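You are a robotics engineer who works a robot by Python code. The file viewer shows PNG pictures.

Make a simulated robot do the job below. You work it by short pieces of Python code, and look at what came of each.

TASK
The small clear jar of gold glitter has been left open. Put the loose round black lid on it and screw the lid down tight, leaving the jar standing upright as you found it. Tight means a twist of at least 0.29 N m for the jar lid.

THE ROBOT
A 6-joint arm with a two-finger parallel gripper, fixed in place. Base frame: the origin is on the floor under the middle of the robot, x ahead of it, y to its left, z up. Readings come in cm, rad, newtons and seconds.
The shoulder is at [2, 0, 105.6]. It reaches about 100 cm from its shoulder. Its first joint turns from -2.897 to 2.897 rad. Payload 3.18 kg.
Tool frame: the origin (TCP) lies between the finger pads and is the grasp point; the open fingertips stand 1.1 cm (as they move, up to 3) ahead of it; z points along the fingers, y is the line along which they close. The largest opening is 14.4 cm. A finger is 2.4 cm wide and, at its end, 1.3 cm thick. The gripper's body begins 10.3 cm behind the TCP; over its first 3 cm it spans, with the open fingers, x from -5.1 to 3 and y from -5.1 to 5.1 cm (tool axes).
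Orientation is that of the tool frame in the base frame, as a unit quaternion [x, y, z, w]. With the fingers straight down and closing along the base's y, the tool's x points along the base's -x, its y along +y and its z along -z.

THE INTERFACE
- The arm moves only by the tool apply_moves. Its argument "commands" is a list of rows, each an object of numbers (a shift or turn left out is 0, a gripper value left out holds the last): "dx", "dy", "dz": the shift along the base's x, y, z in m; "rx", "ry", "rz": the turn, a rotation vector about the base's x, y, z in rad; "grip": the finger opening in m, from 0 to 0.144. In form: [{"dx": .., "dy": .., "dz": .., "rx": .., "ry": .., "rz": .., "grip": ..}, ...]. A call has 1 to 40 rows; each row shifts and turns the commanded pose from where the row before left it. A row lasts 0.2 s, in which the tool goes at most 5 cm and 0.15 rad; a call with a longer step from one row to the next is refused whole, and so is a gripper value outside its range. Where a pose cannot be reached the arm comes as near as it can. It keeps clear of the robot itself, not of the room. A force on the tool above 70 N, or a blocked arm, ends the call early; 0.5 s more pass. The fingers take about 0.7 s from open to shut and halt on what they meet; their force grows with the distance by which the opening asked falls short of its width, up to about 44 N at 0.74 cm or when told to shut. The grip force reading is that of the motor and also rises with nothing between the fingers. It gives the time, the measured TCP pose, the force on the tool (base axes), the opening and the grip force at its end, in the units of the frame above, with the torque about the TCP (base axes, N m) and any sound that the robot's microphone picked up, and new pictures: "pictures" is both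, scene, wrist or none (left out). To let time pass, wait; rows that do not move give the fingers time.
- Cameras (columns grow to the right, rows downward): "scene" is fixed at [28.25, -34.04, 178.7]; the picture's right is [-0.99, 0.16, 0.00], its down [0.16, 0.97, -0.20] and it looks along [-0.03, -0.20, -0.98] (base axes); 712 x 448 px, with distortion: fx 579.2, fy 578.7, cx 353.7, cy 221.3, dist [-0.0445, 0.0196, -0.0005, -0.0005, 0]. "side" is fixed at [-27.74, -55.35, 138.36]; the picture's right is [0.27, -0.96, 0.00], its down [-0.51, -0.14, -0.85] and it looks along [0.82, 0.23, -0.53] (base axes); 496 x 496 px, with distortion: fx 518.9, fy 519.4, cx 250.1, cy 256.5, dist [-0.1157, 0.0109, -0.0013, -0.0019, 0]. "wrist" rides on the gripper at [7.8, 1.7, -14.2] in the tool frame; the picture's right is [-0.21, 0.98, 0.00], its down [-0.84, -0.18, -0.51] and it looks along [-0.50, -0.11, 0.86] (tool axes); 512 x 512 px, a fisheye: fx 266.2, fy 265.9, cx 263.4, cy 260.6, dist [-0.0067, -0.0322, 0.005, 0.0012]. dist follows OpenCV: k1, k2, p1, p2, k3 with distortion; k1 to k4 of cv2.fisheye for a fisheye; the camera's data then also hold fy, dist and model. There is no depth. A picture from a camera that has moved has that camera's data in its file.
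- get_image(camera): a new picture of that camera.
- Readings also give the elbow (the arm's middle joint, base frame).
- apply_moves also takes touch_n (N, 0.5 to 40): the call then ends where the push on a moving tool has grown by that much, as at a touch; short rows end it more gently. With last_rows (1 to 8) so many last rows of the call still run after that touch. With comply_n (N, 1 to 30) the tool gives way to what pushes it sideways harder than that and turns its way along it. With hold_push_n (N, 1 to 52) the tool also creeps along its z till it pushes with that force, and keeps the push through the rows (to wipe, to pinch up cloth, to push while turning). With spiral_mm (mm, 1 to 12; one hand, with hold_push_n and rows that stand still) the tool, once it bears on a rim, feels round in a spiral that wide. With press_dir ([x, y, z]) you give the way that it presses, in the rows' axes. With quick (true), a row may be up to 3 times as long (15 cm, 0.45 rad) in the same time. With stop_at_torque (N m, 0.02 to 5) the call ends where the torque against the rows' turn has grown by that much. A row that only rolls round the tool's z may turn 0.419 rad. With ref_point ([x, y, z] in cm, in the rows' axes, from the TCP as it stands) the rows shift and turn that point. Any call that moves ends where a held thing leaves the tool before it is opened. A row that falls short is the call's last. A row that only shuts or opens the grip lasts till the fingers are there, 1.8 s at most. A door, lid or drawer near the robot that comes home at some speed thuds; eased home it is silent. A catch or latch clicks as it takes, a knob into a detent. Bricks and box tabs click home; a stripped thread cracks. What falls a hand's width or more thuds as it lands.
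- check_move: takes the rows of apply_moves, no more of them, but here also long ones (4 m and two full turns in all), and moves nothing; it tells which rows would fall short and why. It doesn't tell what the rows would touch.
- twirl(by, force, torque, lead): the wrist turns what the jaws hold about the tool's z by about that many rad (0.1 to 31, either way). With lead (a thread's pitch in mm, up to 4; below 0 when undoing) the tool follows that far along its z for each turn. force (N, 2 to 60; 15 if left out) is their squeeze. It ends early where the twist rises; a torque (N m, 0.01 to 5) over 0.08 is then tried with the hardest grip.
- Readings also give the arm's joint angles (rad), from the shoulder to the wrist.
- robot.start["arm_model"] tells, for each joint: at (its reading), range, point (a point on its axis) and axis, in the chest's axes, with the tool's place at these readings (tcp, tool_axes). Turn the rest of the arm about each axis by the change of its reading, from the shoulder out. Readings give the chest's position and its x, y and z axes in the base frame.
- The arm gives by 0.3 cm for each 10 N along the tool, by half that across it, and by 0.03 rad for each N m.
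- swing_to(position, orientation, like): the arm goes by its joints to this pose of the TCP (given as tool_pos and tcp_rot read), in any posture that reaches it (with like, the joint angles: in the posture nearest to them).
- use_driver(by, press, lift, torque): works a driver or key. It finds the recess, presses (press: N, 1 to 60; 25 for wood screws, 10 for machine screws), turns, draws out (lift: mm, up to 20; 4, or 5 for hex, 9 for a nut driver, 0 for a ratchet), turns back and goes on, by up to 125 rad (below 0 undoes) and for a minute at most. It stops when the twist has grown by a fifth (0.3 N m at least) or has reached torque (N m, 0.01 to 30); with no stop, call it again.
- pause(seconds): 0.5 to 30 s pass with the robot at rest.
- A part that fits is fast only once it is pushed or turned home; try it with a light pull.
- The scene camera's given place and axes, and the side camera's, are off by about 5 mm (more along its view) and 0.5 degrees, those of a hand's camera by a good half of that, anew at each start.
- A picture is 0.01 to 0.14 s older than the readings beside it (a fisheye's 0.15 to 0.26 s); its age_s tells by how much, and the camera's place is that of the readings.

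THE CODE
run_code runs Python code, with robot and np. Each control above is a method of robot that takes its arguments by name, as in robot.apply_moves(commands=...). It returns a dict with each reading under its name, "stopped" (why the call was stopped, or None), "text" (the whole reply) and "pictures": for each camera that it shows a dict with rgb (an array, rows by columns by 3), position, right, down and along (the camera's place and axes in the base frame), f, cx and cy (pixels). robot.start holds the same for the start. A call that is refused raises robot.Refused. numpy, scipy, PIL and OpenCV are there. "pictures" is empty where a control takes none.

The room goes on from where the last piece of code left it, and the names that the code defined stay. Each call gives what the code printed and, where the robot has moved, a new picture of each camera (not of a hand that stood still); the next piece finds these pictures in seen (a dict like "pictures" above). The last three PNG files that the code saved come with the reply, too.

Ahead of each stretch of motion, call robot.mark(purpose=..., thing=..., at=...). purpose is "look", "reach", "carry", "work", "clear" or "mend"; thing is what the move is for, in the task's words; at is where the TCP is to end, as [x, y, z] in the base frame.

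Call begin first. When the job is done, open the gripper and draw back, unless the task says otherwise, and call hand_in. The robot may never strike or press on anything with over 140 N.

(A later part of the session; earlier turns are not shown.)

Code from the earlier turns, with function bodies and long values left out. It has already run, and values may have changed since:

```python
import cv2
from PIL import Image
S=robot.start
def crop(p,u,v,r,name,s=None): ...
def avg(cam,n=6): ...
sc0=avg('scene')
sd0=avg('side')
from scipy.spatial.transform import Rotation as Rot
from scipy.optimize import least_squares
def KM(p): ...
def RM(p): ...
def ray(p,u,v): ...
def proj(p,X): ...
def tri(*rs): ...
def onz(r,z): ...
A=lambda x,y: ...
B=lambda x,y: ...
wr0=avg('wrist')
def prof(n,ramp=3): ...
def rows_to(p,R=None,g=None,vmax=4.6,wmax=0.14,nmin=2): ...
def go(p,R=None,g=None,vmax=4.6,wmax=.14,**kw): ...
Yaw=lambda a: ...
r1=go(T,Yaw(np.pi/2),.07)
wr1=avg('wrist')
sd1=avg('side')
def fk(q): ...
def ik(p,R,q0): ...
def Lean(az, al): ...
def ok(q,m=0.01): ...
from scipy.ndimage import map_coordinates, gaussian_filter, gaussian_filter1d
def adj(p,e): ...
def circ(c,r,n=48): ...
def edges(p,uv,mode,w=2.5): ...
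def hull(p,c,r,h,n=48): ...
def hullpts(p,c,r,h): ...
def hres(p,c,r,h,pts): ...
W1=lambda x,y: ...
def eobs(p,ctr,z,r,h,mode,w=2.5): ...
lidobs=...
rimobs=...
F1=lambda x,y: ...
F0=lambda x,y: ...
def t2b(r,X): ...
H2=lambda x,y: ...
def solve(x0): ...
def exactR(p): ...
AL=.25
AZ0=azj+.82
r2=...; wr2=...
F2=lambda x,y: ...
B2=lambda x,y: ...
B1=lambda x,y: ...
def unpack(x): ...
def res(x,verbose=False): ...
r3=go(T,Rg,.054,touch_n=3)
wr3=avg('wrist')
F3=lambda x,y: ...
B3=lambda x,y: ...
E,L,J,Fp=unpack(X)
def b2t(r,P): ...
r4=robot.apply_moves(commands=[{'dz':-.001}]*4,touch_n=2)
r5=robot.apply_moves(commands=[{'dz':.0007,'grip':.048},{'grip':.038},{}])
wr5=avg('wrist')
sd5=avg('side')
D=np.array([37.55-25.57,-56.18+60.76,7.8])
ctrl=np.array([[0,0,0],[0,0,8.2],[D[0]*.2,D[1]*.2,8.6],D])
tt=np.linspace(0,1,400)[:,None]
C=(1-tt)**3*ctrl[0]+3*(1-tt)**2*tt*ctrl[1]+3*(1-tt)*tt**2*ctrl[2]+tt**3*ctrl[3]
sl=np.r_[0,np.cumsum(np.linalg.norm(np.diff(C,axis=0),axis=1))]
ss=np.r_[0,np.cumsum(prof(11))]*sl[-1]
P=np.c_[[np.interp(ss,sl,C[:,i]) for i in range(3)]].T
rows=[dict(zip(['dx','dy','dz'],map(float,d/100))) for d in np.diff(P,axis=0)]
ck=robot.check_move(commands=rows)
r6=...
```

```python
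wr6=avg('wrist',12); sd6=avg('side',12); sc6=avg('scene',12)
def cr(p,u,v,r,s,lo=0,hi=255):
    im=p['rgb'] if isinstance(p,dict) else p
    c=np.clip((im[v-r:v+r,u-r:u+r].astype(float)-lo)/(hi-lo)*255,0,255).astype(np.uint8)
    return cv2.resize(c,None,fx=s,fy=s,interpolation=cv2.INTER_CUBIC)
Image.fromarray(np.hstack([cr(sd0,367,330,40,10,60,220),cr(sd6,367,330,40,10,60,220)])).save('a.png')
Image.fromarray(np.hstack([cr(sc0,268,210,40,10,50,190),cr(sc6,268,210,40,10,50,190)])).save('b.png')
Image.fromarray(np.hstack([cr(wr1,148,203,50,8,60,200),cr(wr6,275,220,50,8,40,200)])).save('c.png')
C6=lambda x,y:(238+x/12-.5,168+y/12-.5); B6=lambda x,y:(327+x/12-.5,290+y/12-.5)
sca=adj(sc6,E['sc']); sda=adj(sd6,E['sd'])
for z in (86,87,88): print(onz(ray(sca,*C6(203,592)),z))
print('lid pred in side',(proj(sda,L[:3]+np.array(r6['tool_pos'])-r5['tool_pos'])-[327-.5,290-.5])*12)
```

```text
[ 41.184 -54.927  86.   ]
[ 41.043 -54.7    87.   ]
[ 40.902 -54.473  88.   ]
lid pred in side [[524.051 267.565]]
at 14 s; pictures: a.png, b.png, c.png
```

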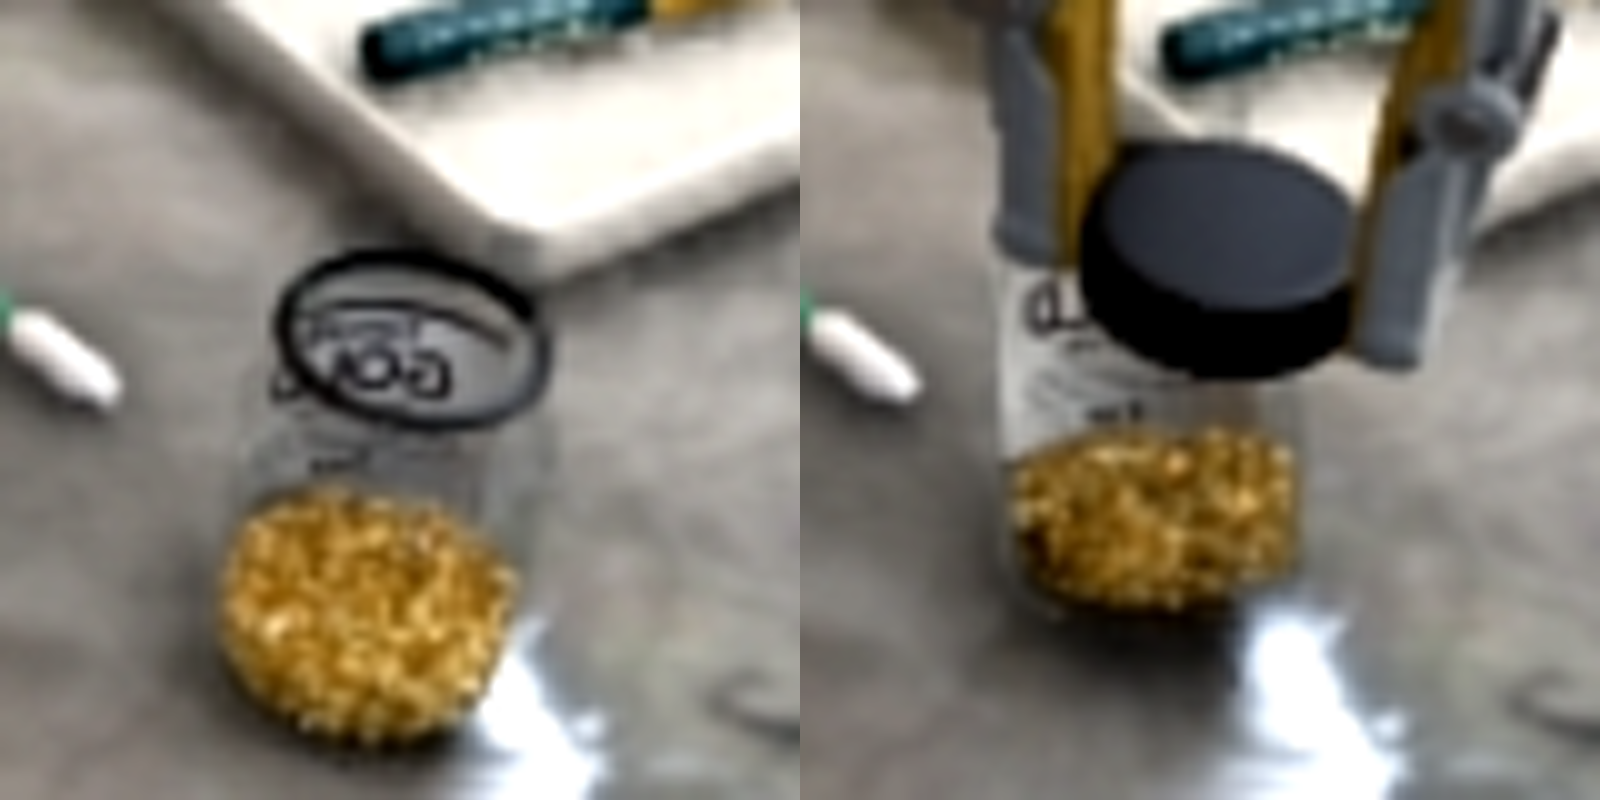

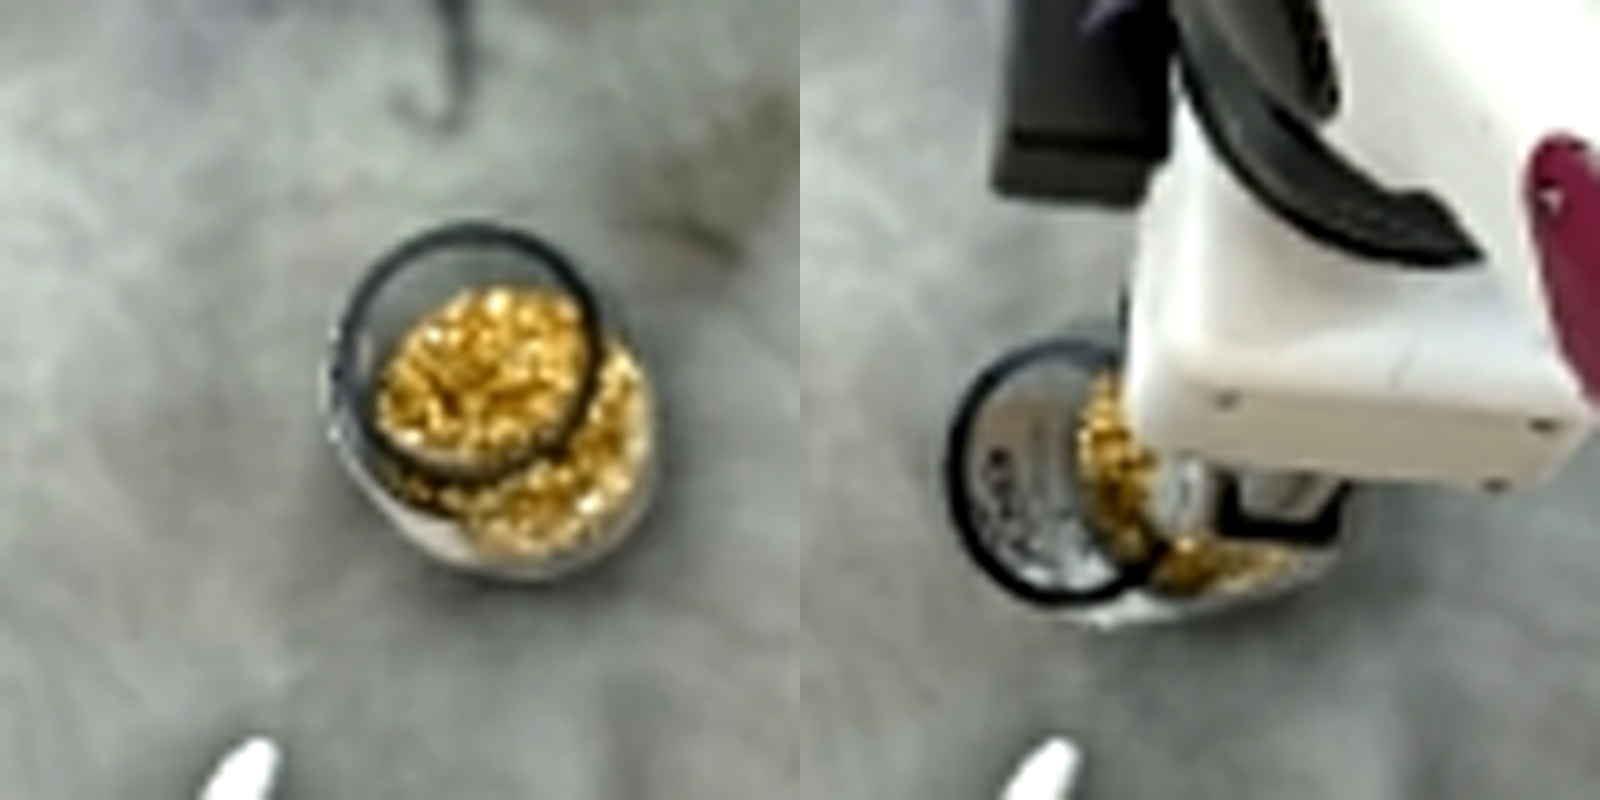

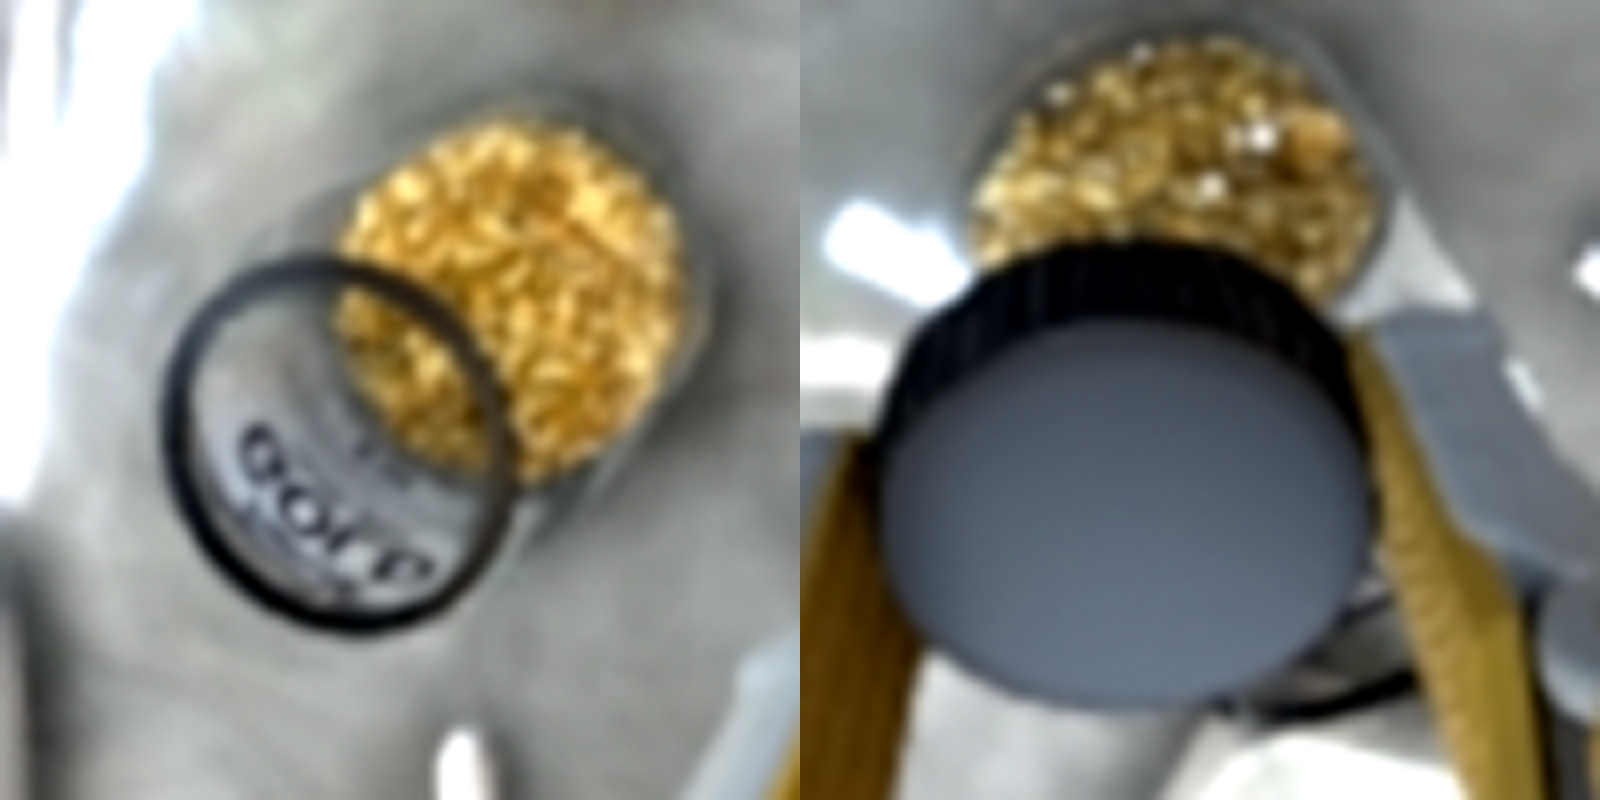

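```python
u=np.array([np.cos(.385),np.sin(.385),0])
steps=[.2,.4,.5,.5,.5,.5,.45,.4,.35,.3,.3,.3,.2]
rows=[{'dx':float(-u[0]*s/100),'dy':float(-u[1]*s/100)} for s in steps]
robot.mark(purpose='mend',thing='jar of gold glitter',at=(np.array(r6['tool_pos'])-u*sum(steps)).tolist())
r7=robot.apply_moves(commands=rows); print(r7['text'])
wr7=avg('wrist',16); sd7=avg('side',16); sc7=avg('scene',16)
Image.fromarray(np.hstack([cr(sd0,367,330,40,10,60,220),cr(sd7,367,330,40,10,60,220)])).save('a.png')
Image.fromarray(np.hstack([cr(sc0,268,210,40,10,50,190),cr(sc7,268,210,40,10,50,190)])).save('b.png')
Image.fromarray(cr(wr7,285,260,60,8,40,220)).save('c.png')
```

```text
time: 16.8
tool_pos: [32.66, -58.03, 91.19]
tcp_rot: [0.098, 0.987, -0.013, 0.124]
wrist_force: [0.0, -0.9, 0.4]
torque: [-0.02, -0.04, 0.03]
grip_width: 4.34
grip_force: 26.5
joint angles: [1.169, 0.789, 0.0, 1.312, 0.264, 0.911, -1.119]
elbow: [13.99, -27.82, 130.92]
joints allow a turn about the tool's z of: [4.014, -1.745]
chest position: [-0.03, -0.03, 105.54]
chest axes: [[1.0, 0.0, 0.0], [0.0, 1.0, 0.0], [0.0, 0.0, 1.0]]
at 17 s; pictures: scene, wrist, side, a.png, b.png, c.png
```

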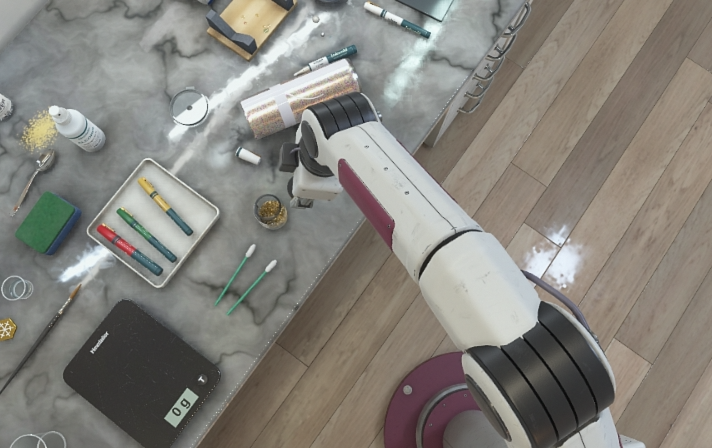

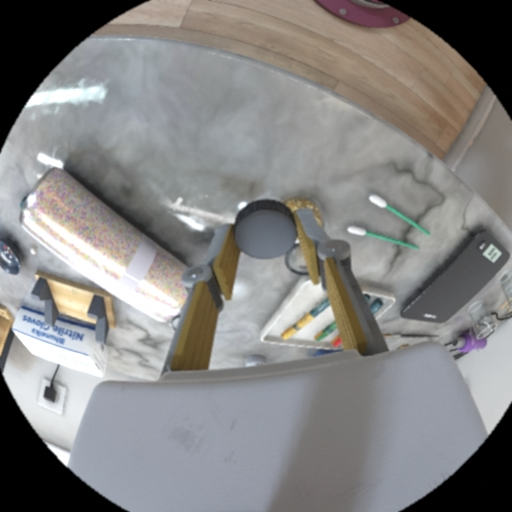

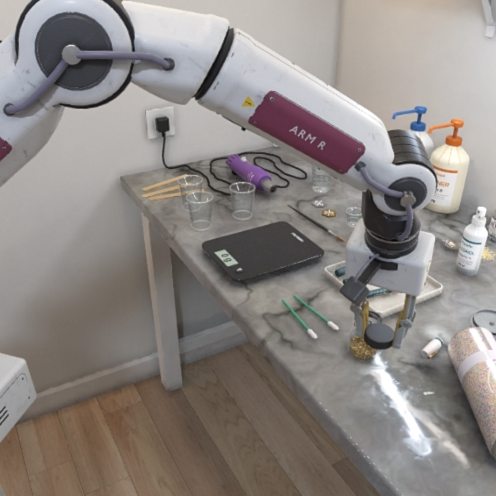

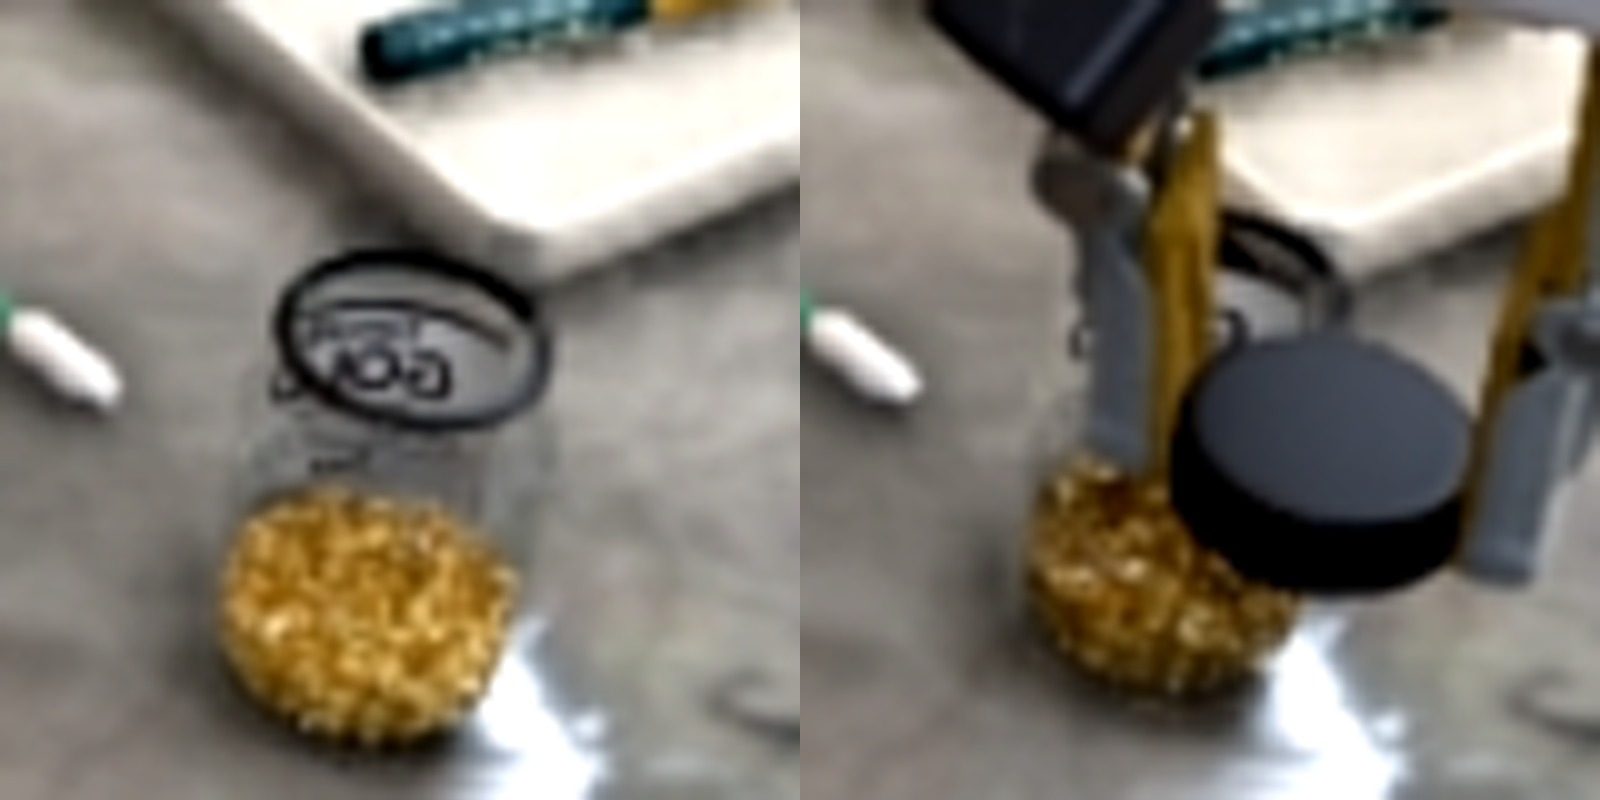

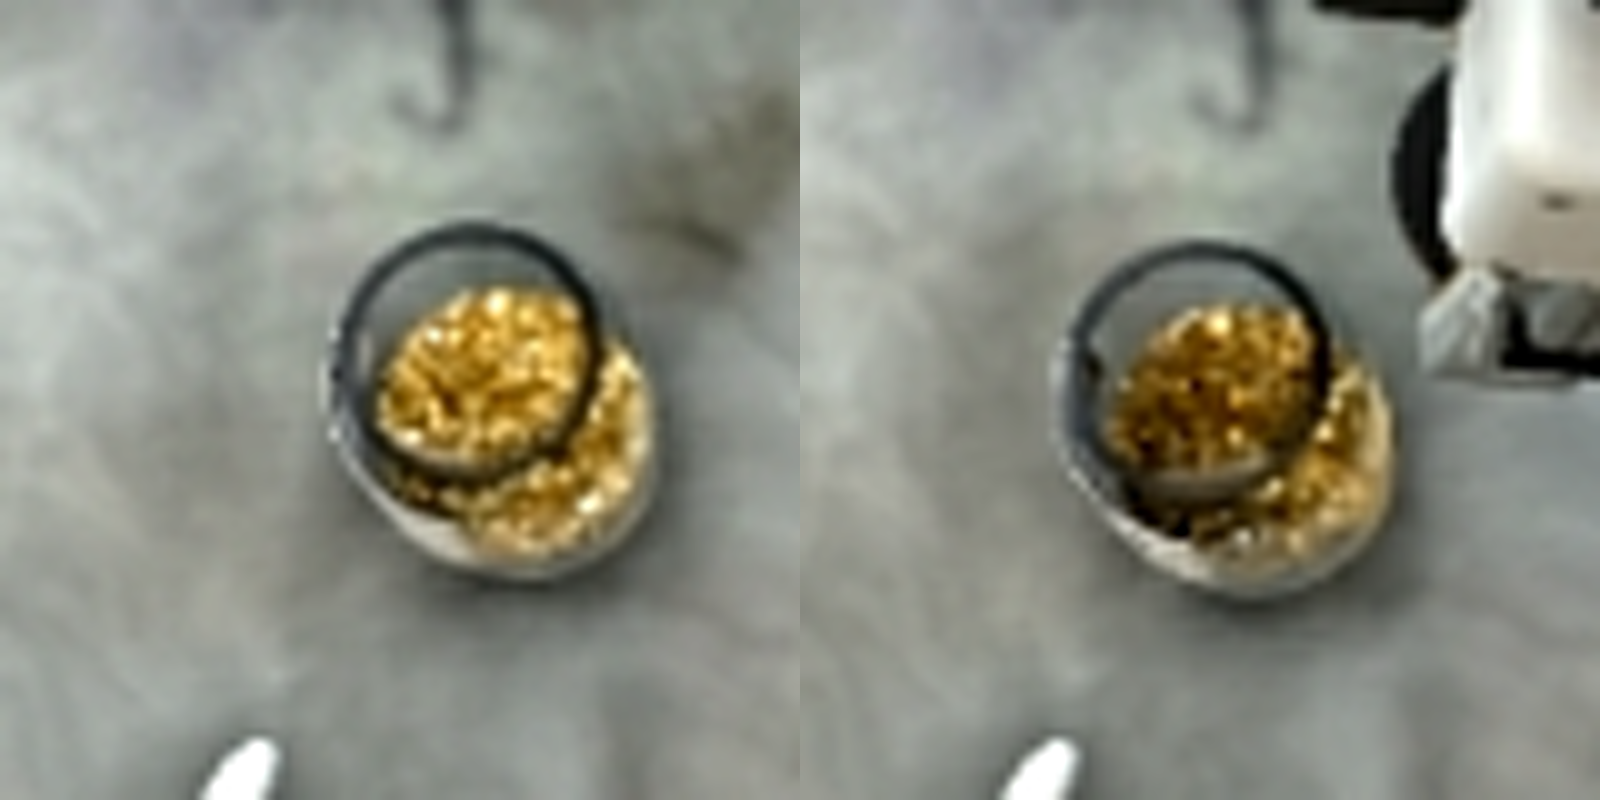

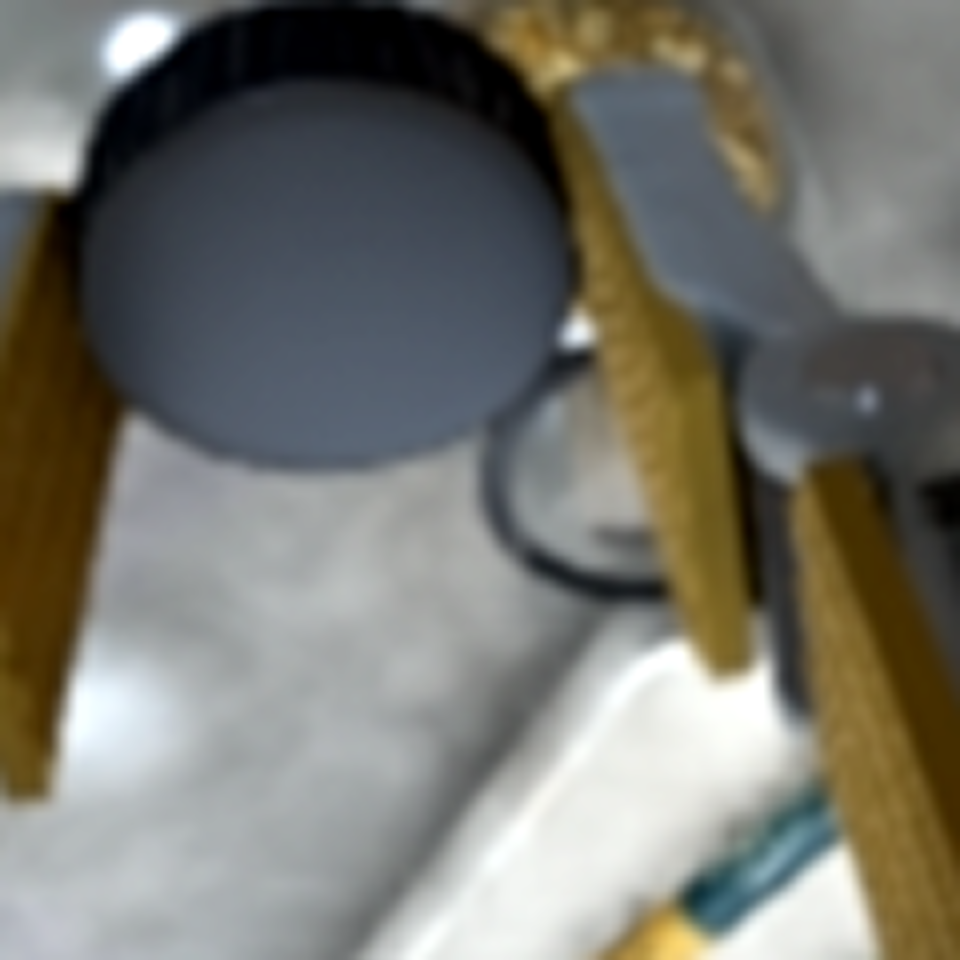

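```python
sca=adj(sc7,E['sc'])
def fitc(p,u,z,r,c0,h=0):
    s=least_squares(lambda x:hres(p,np.r_[x,z],r,h,u),c0[:2],loss='soft_l1',f_scale=.3); return np.r_[s.x,z],np.std(s.fun)
c0=onz(ray(sca,228+400/10-.5,170+372/10-.5),J[2])
J7,e=fitc(sca,edges(sc7,hullpts(sca,c0,2.02,0),'ridge',1.8),J[2],2.025,c0); print(c0,J7,e)
J0,e=fitc(sca,rimobs[0][2],J[2],2.025,c0); print(J0,e)
L0,e=fitc(sca,lidobs[0][2],L[2],2.18,L,1.2); print('lid0',L0,e)
def over(p,e,u,v,r,s,cs,lo=40,hi=220):
    im=cr(p,u,v,r,s,lo,hi).copy()
    for c,rad,col in cs:
        for a in (proj(adj(p,e),circ(c,rad,36))-[u-r-.5,v-r-.5])*s: cv2.circle(im,(int(a[0]),int(a[1])),1,col,-1)
    return im
Lt=b2t(r5,L[:3]); Lt[1]=0; print(Lt)
cs=[(J7,2.025,(255,0,0)),(J7+[0,0,1.35],1.9,(0,255,0)),(t2b(r7,Lt),2.18,(0,255,255))]
Image.fromarray(np.hstack([over(wr7,E['wr'],290,250,50,8,cs),over(sd7,E['sd'],367,330,40,10,cs)])).save('a.png')
def hp(p):
    g=p['rgb'].astype(float); return np.clip(128+6*(g-gaussian_filter(g,(2,2,0))),0,255)
cs0=[(J[:3],2.025,(255,0,0)),(J[:3]+[0,0,1.35],1.9,(0,255,0))]
Image.fromarray(np.hstack([over(wr1,E['wr'],135,212,40,10,cs0,110,170),cr(wr1,135,212,40,10,110,170)])).save('b.png')
Image.fromarray(np.hstack([cr(128+3*(sc7['rgb'].astype(float)-sc0['rgb']),272,205,25,16),cr((sd0['rgb']*.5+sd1['rgb']*.5),367,322,25,16,80,200)])).save('c.png')
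for z in (91.3,92,92.5):
    for da in (0,-.1,-.2):
        R=Lean(AZ0+da,AL); p=np.r_[J7[:2],0]-R.apply(Lt); p[2]=z
        print(z,da,p,ik(p,R,np.array(r7['joint angles']))[0])
```

```text
[ 38.772 -56.102  86.838] [ 38.771 -56.074  86.838] 0.5595659487271283
[ 37.598 -56.186  86.838] 0.2501386665306781
lid0 [ 25.567 -60.828  81.32 ] 0.18921947667935407
[-0.048  0.     1.898]
91.3 0 [ 38.264 -55.975  91.3  ] [ 1.072  0.805  0.     1.272  0.243  0.918 -1.014]
91.3 -0.1 [ 38.277 -55.925  91.3  ] [ 1.064  0.791  0.     1.3    0.225  0.882 -0.901]
91.3 -0.2 [ 38.294 -55.877  91.3  ] [ 1.055  0.779  0.     1.324  0.204  0.851 -0.784]
92 0 [ 38.264 -55.975  92.   ] [ 1.072  0.798  0.     1.265  0.24   0.932 -1.01 ]
92 -0.1 [ 38.277 -55.925  92.   ] [ 1.064  0.784  0.     1.293  0.223  0.897 -0.897]
92 -0.2 [ 38.294 -55.877  92.   ] [ 1.055  0.771  0.     1.317  0.202  0.865 -0.78 ]
92.5 0 [ 38.264 -55.975  92.5  ] [ 1.072  0.792  0.     1.26   0.238  0.942 -1.006]
92.5 -0.1 [ 38.277 -55.925  92.5  ] [ 1.064  0.778  0.     1.287  0.221  0.907 -0.894]
92.5 -0.2 [ 38.294 -55.877  92.5  ] [ 1.055  0.766  0.     1.312  0.2    0.876 -0.778]
at 17 s; pictures: a.png, b.png, c.png
```

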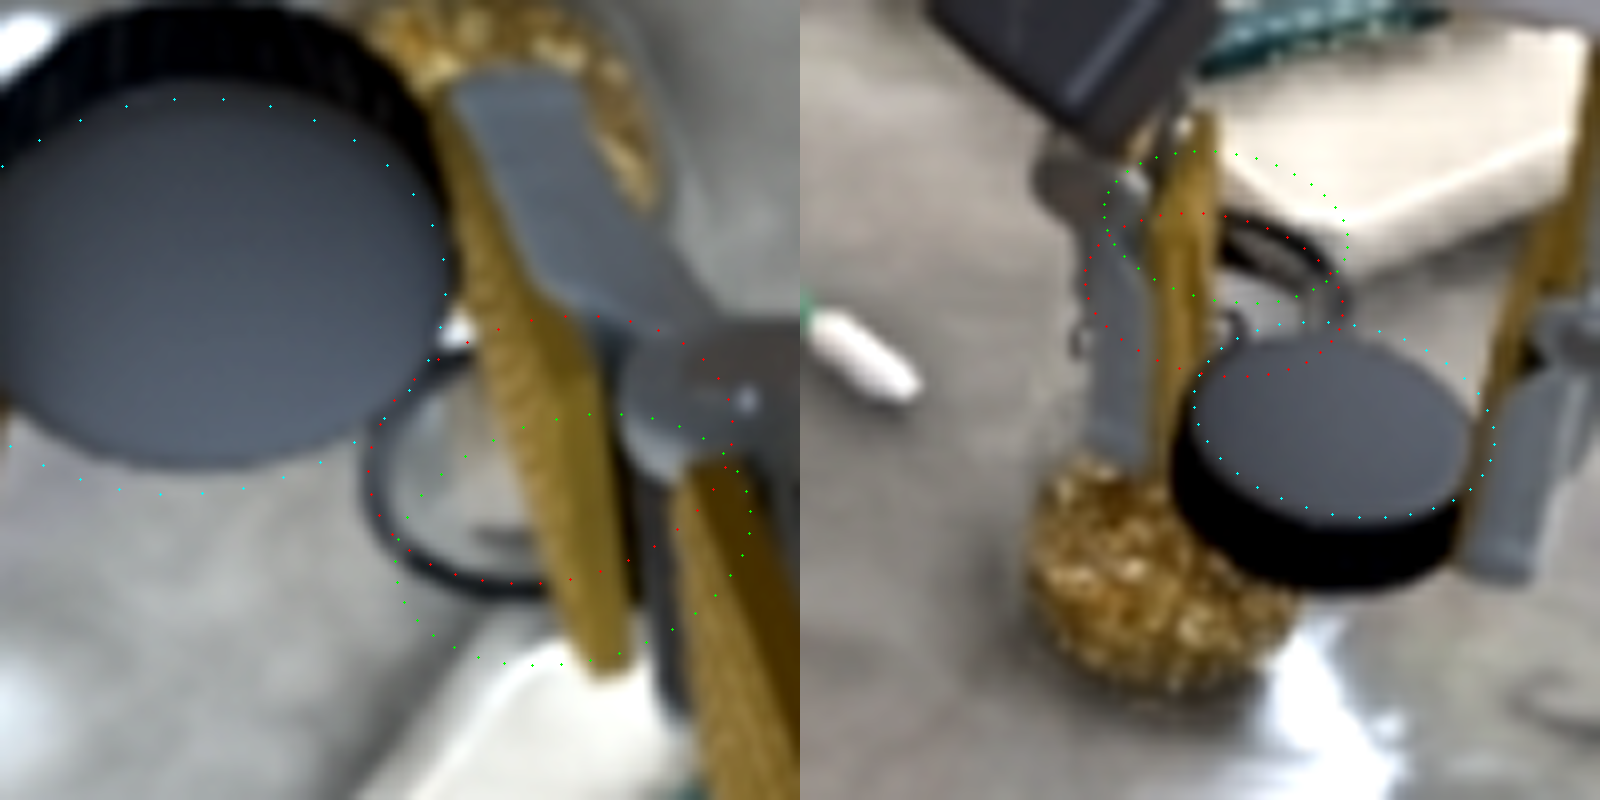

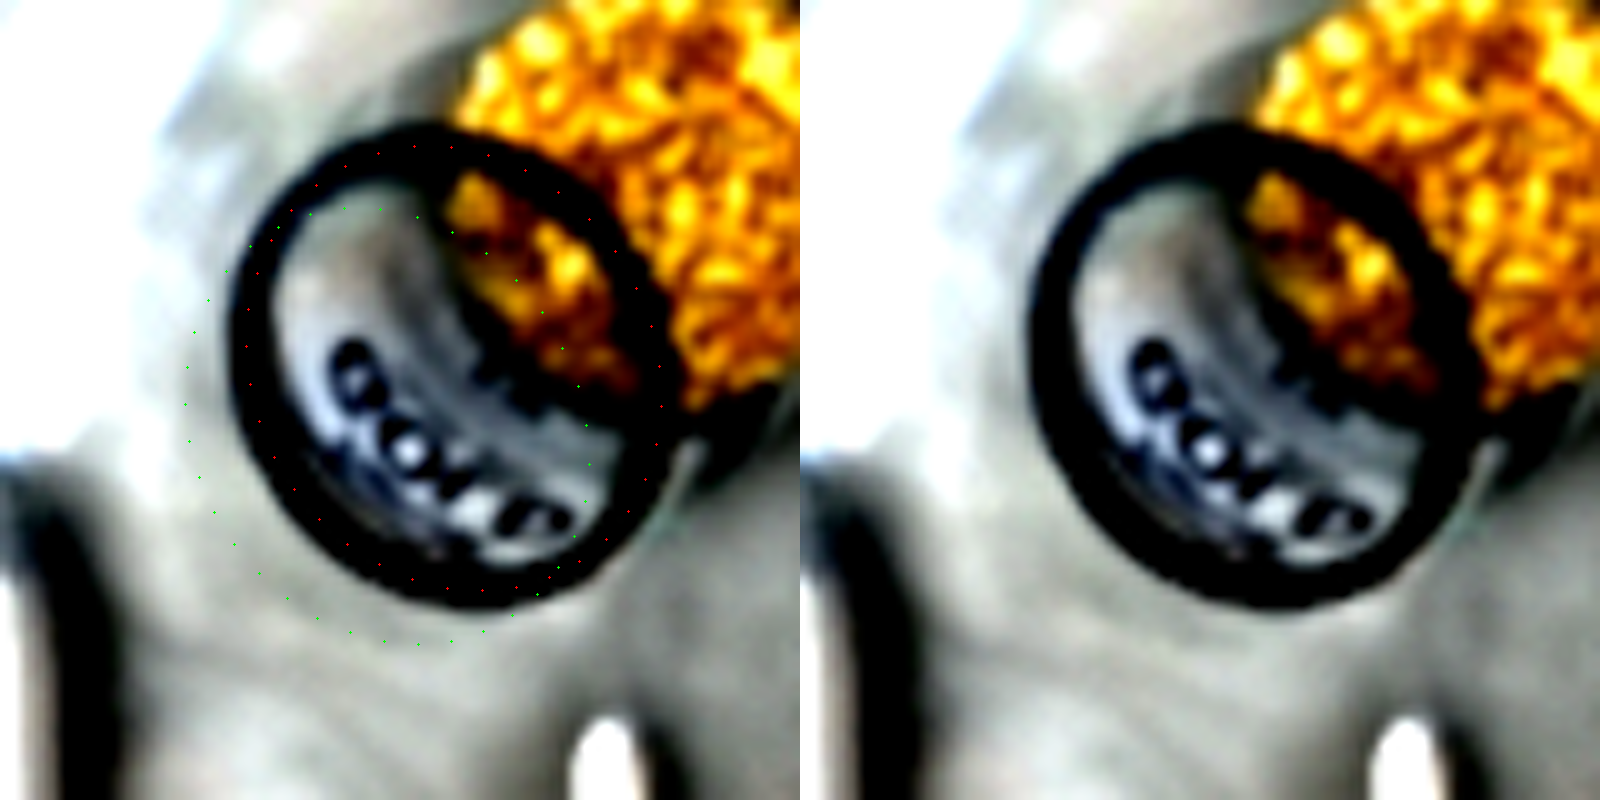

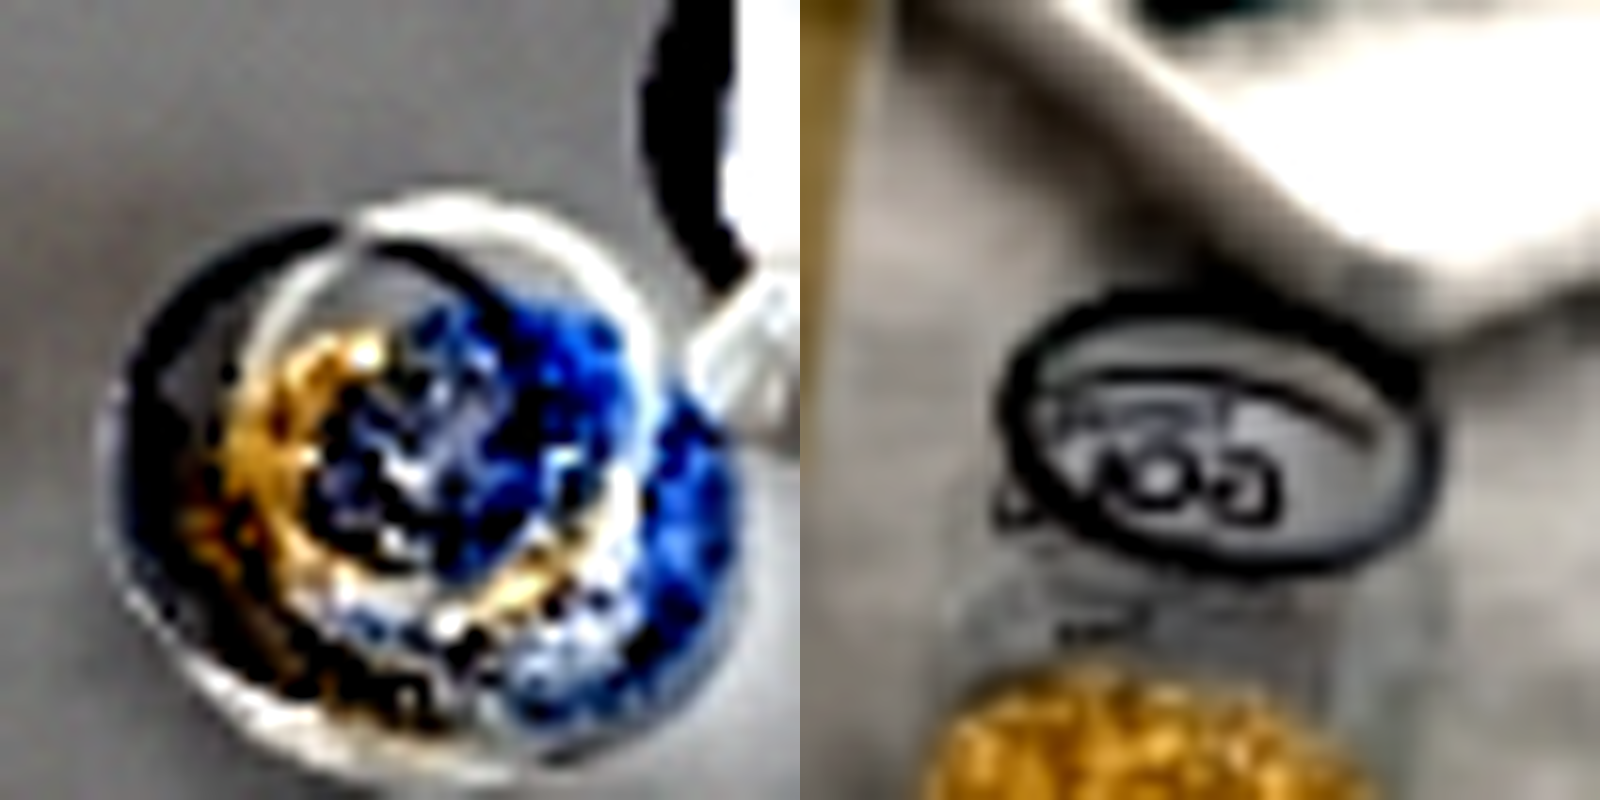

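```python
for p,r in [(wr0,S),(wr1,r1),(wr2,r2),(wr3,r3),(wr5,r5),(wr6,r6),(wr7,r7)]:
    print(b2t(r,p['position']),Rot.from_quat(r['tcp_rot']).inv().apply(p['along']))
def show(p,u,v,r,s,ptsl,lo=30,hi=220):
    im=cr(p,u,v,r,s,lo,hi).copy()
    for q,col in ptsl:
        for a in (np.array(q)-[u-r-.5,v-r-.5])*s: cv2.circle(im,(int(a[0]),int(a[1])),2,col,-1)
    return im
ims=[]
for k,p,uu in lidobs:
    c=uu.mean(0).astype(int); ims.append(show(p,c[0],c[1],40,6,[(uu,(255,0,0)),(hullpts(adj(p,E[k]),L[:3],L[3],L[4]),(0,255,0))]))
Image.fromarray(np.vstack([np.hstack(ims[:3]),np.hstack(ims[3:]+[ims[0]*0])])).save('a.png')
```

```text
[  7.84   1.4  -14.1 ] [-0.495 -0.106  0.863]
[  7.827   1.552 -14.088] [-0.497 -0.108  0.861]
[  7.698   1.592 -14.271] [-0.495 -0.109  0.862]
[  7.656   1.536 -14.059] [-0.497 -0.106  0.861]
[  7.651   1.571 -14.064] [-0.497 -0.108  0.861]
[  7.72    1.435 -14.06 ] [-0.498 -0.107  0.861]
[  7.905   1.71  -13.973] [-0.498 -0.106  0.861]
at 17 s; pictures: a.png
```

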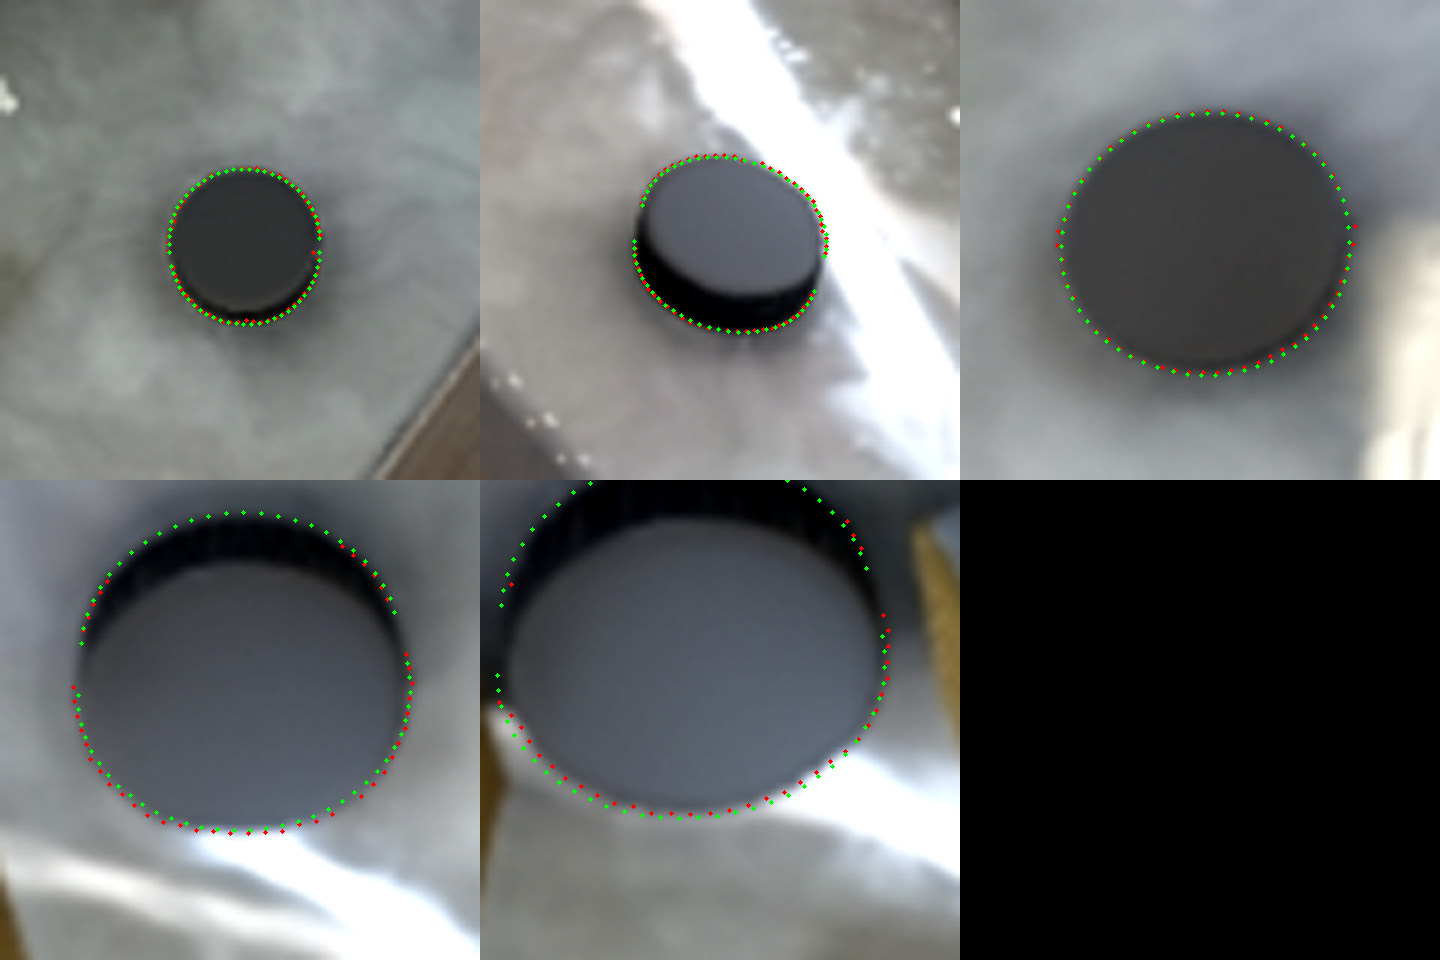

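```python
def sel(u,c,ranges):
    a=np.degrees(np.arctan2(u[:,1]-c[1],u[:,0]-c[0]))%360
    m=np.zeros(len(u),bool)
    for lo,hi in ranges: m|=((a-lo)%360)<((hi-lo)%360)
    return u[m]
LR,LH=2.18,1.22
def lidedge(p,k,c,ranges,w=2.2):
    h=hullpts(adj(p,E[k]),c,LR,LH); return sel(edges(p,h,'edge',w),h.mean(0),ranges)
def ringedge(p,k,c,ranges,w=2.0):
    h=hullpts(adj(p,E[k]),c,2.025,0); return sel(edges(p,h,'ridge',w),h.mean(0),ranges)
Lc=t2b(r7,Lt)+[-.2,.1,0]
lo7=[('wr',wr7,lidedge(wr7,'wr',Lc+[0,-.1,0],[(25,45),(60,135),(200,320)])),('sd',sd7,lidedge(sd7,'sd',Lc,[(30,160),(285,330)])),('sc',sc7,lidedge(sc7,'sc',Lc,[(145,215)]))]
ro7=[('wr',wr7,ringedge(wr7,'wr',J7,[(95,185)])),('sd',sd7,ringedge(sd7,'sd',J7,[(285,10)],1.4)),('sc',sc7,ringedge(sc7,'sc',J7,[(195,100)],1.5))]
def relfit(lo,ro,Lc,Jc,jsig=.3):
    def f(x):
        o=[x[5:8]/.15,(x[:3]-Lc)/.3,(x[3:5]-Jc[:2])/jsig]
        def cam(k,p):
            q=adj(p,E[k])
            if k=='wr': q['position']=q['position']+x[5:8]
            return q
        for k,p,u in lo: o.append(hres(cam(k,p),x[:3],LR,LH,u))
        for k,p,u in ro: o.append(hres(cam(k,p),np.r_[x[3:5],Jc[2]],2.025,0,u))
        f.o=o; return np.concatenate(o)
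    s=least_squares(f,np.r_[Lc,Jc[:2],0,0,0],loss='soft_l1'); f(s.x)
    print('lid',s.x[:3],'jar',s.x[3:5],'cam',s.x[5:],'offset',s.x[3:5]-s.x[:2],[round(float(np.sqrt(np.mean(a**2))),2) for a in f.o]); return s.x
x7=relfit(lo7,ro7,Lc,J7)
Image.fromarray(np.hstack([show(wr7,280,240,50,6,[(lo7[0][2],(255,0,0)),(ro7[0][2],(0,255,0))]),show(sd7,372,330,30,10,[(lo7[1][2],(255,0,0)),(ro7[1][2],(0,255,0))]),show(sc7,275,200,30,10,[(lo7[2][2],(255,0,0)),(ro7[2][2],(0,255,0))])])).save('a.png')
```

```text
lid [ 32.95  -57.94   89.264] jar [ 38.774 -56.052] cam [-0.135  0.022  0.006] offset [5.824 1.888] [0.53, 0.26, 0.05, 0.8, 0.32, 0.15, 0.1, 0.24, 0.44]
at 17 s; pictures: a.png
```

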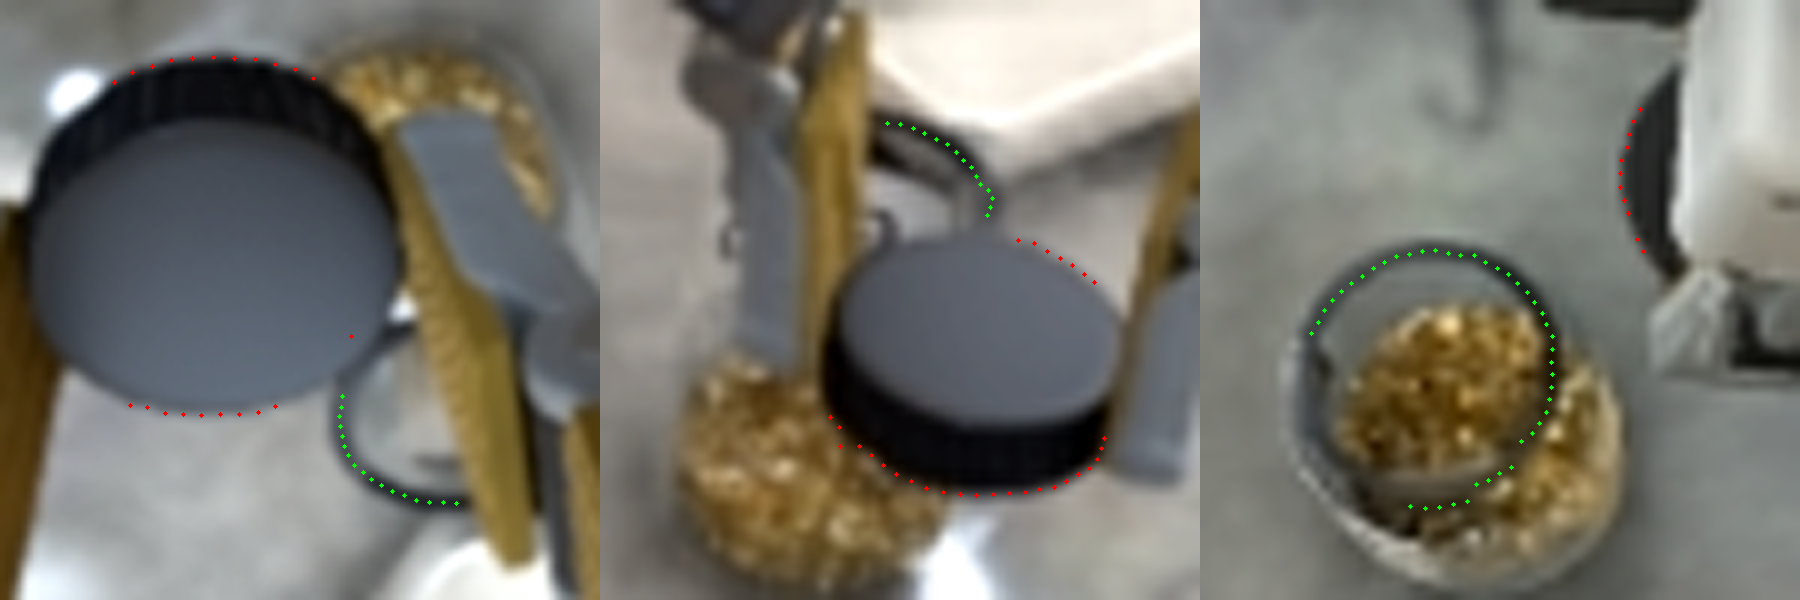

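```python
d=np.array([5.80,1.93])
fr=[0,0,.05,.15,.25,.25,.18,.09,.03]; dz=[.3,.6,.4,.05,0,0,0,-.1,-.2]
rows=[{'dx':float(d[0]*f/100),'dy':float(d[1]*f/100),'dz':z/100} for f,z in zip(fr,dz)]
ck=robot.check_move(commands=rows); print(sum(fr),ck['text'])
if 'would fall short' not in ck['text']:
    robot.mark(purpose='carry',thing='black lid',at=[38.35,-55.97,92.05])
    r8=robot.apply_moves(commands=rows); print(r8['text'])
    wr8=avg('wrist',10); sd8=avg('side',10); sc8=avg('scene',10)
    Lc=x7[:3]+np.r_[d,1.05]; J7=np.r_[x7[3:5],J[2]]
    lo=[('wr',wr8,lo7[0][2]),('sd',sd8,lidedge(sd8,'sd',Lc,[(40,150),(240,330)],1.5))]
    ro=[('wr',wr8,ringedge(wr8,'wr',J7,[(200,335)],3)),('sd',sd8,ringedge(sd8,'sd',J7,[(20,180)],1.8)),ro7[2]]
    x8=relfit(lo,ro,Lc,J7)
    Image.fromarray(np.hstack([show(wr8,265,220,50,8,[(lo[0][2],(255,0,0)),(ro[0][2],(0,255,0))]),show(sd8,368,320,40,10,[(lo[1][2],(255,0,0)),(ro[1][2],(0,255,0))])])).save('a.png')
    Image.fromarray(np.hstack([cr(sc7,268,210,40,10,50,190),cr(sc8,268,210,40,10,50,190)])).save('b.png')
```

```text
1.0 every row is in reach
time: 19.0
tool_pos: [38.53, -56.05, 92.13]
tcp_rot: [0.098, 0.987, -0.013, 0.124]
wrist_force: [0.5, 0.0, 0.0]
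torque: [0.02, 0.01, -0.02]
grip_width: 4.34
grip_force: 26.0
joint angles: [1.07, 0.799, 0.0, 1.26, 0.239, 0.93, -1.0]
elbow: [16.96, -27.04, 130.07]
joints allow a turn about the tool's z of: [4.014, -1.92]
chest position: [-0.03, -0.03, 105.54]
chest axes: [[1.0, 0.0, 0.0], [0.0, 1.0, 0.0], [0.0, 0.0, 1.0]]
lid [ 38.679 -56.084  90.294] jar [ 38.804 -56.053] cam [-0.233  0.103 -0.069] offset [0.124 0.031] [1.02, 0.2, 0.07, 0.83, 0.48, 0.21, 0.14, 0.45]
at 19 s; pictures: scene, wrist, side, a.png, b.png
```

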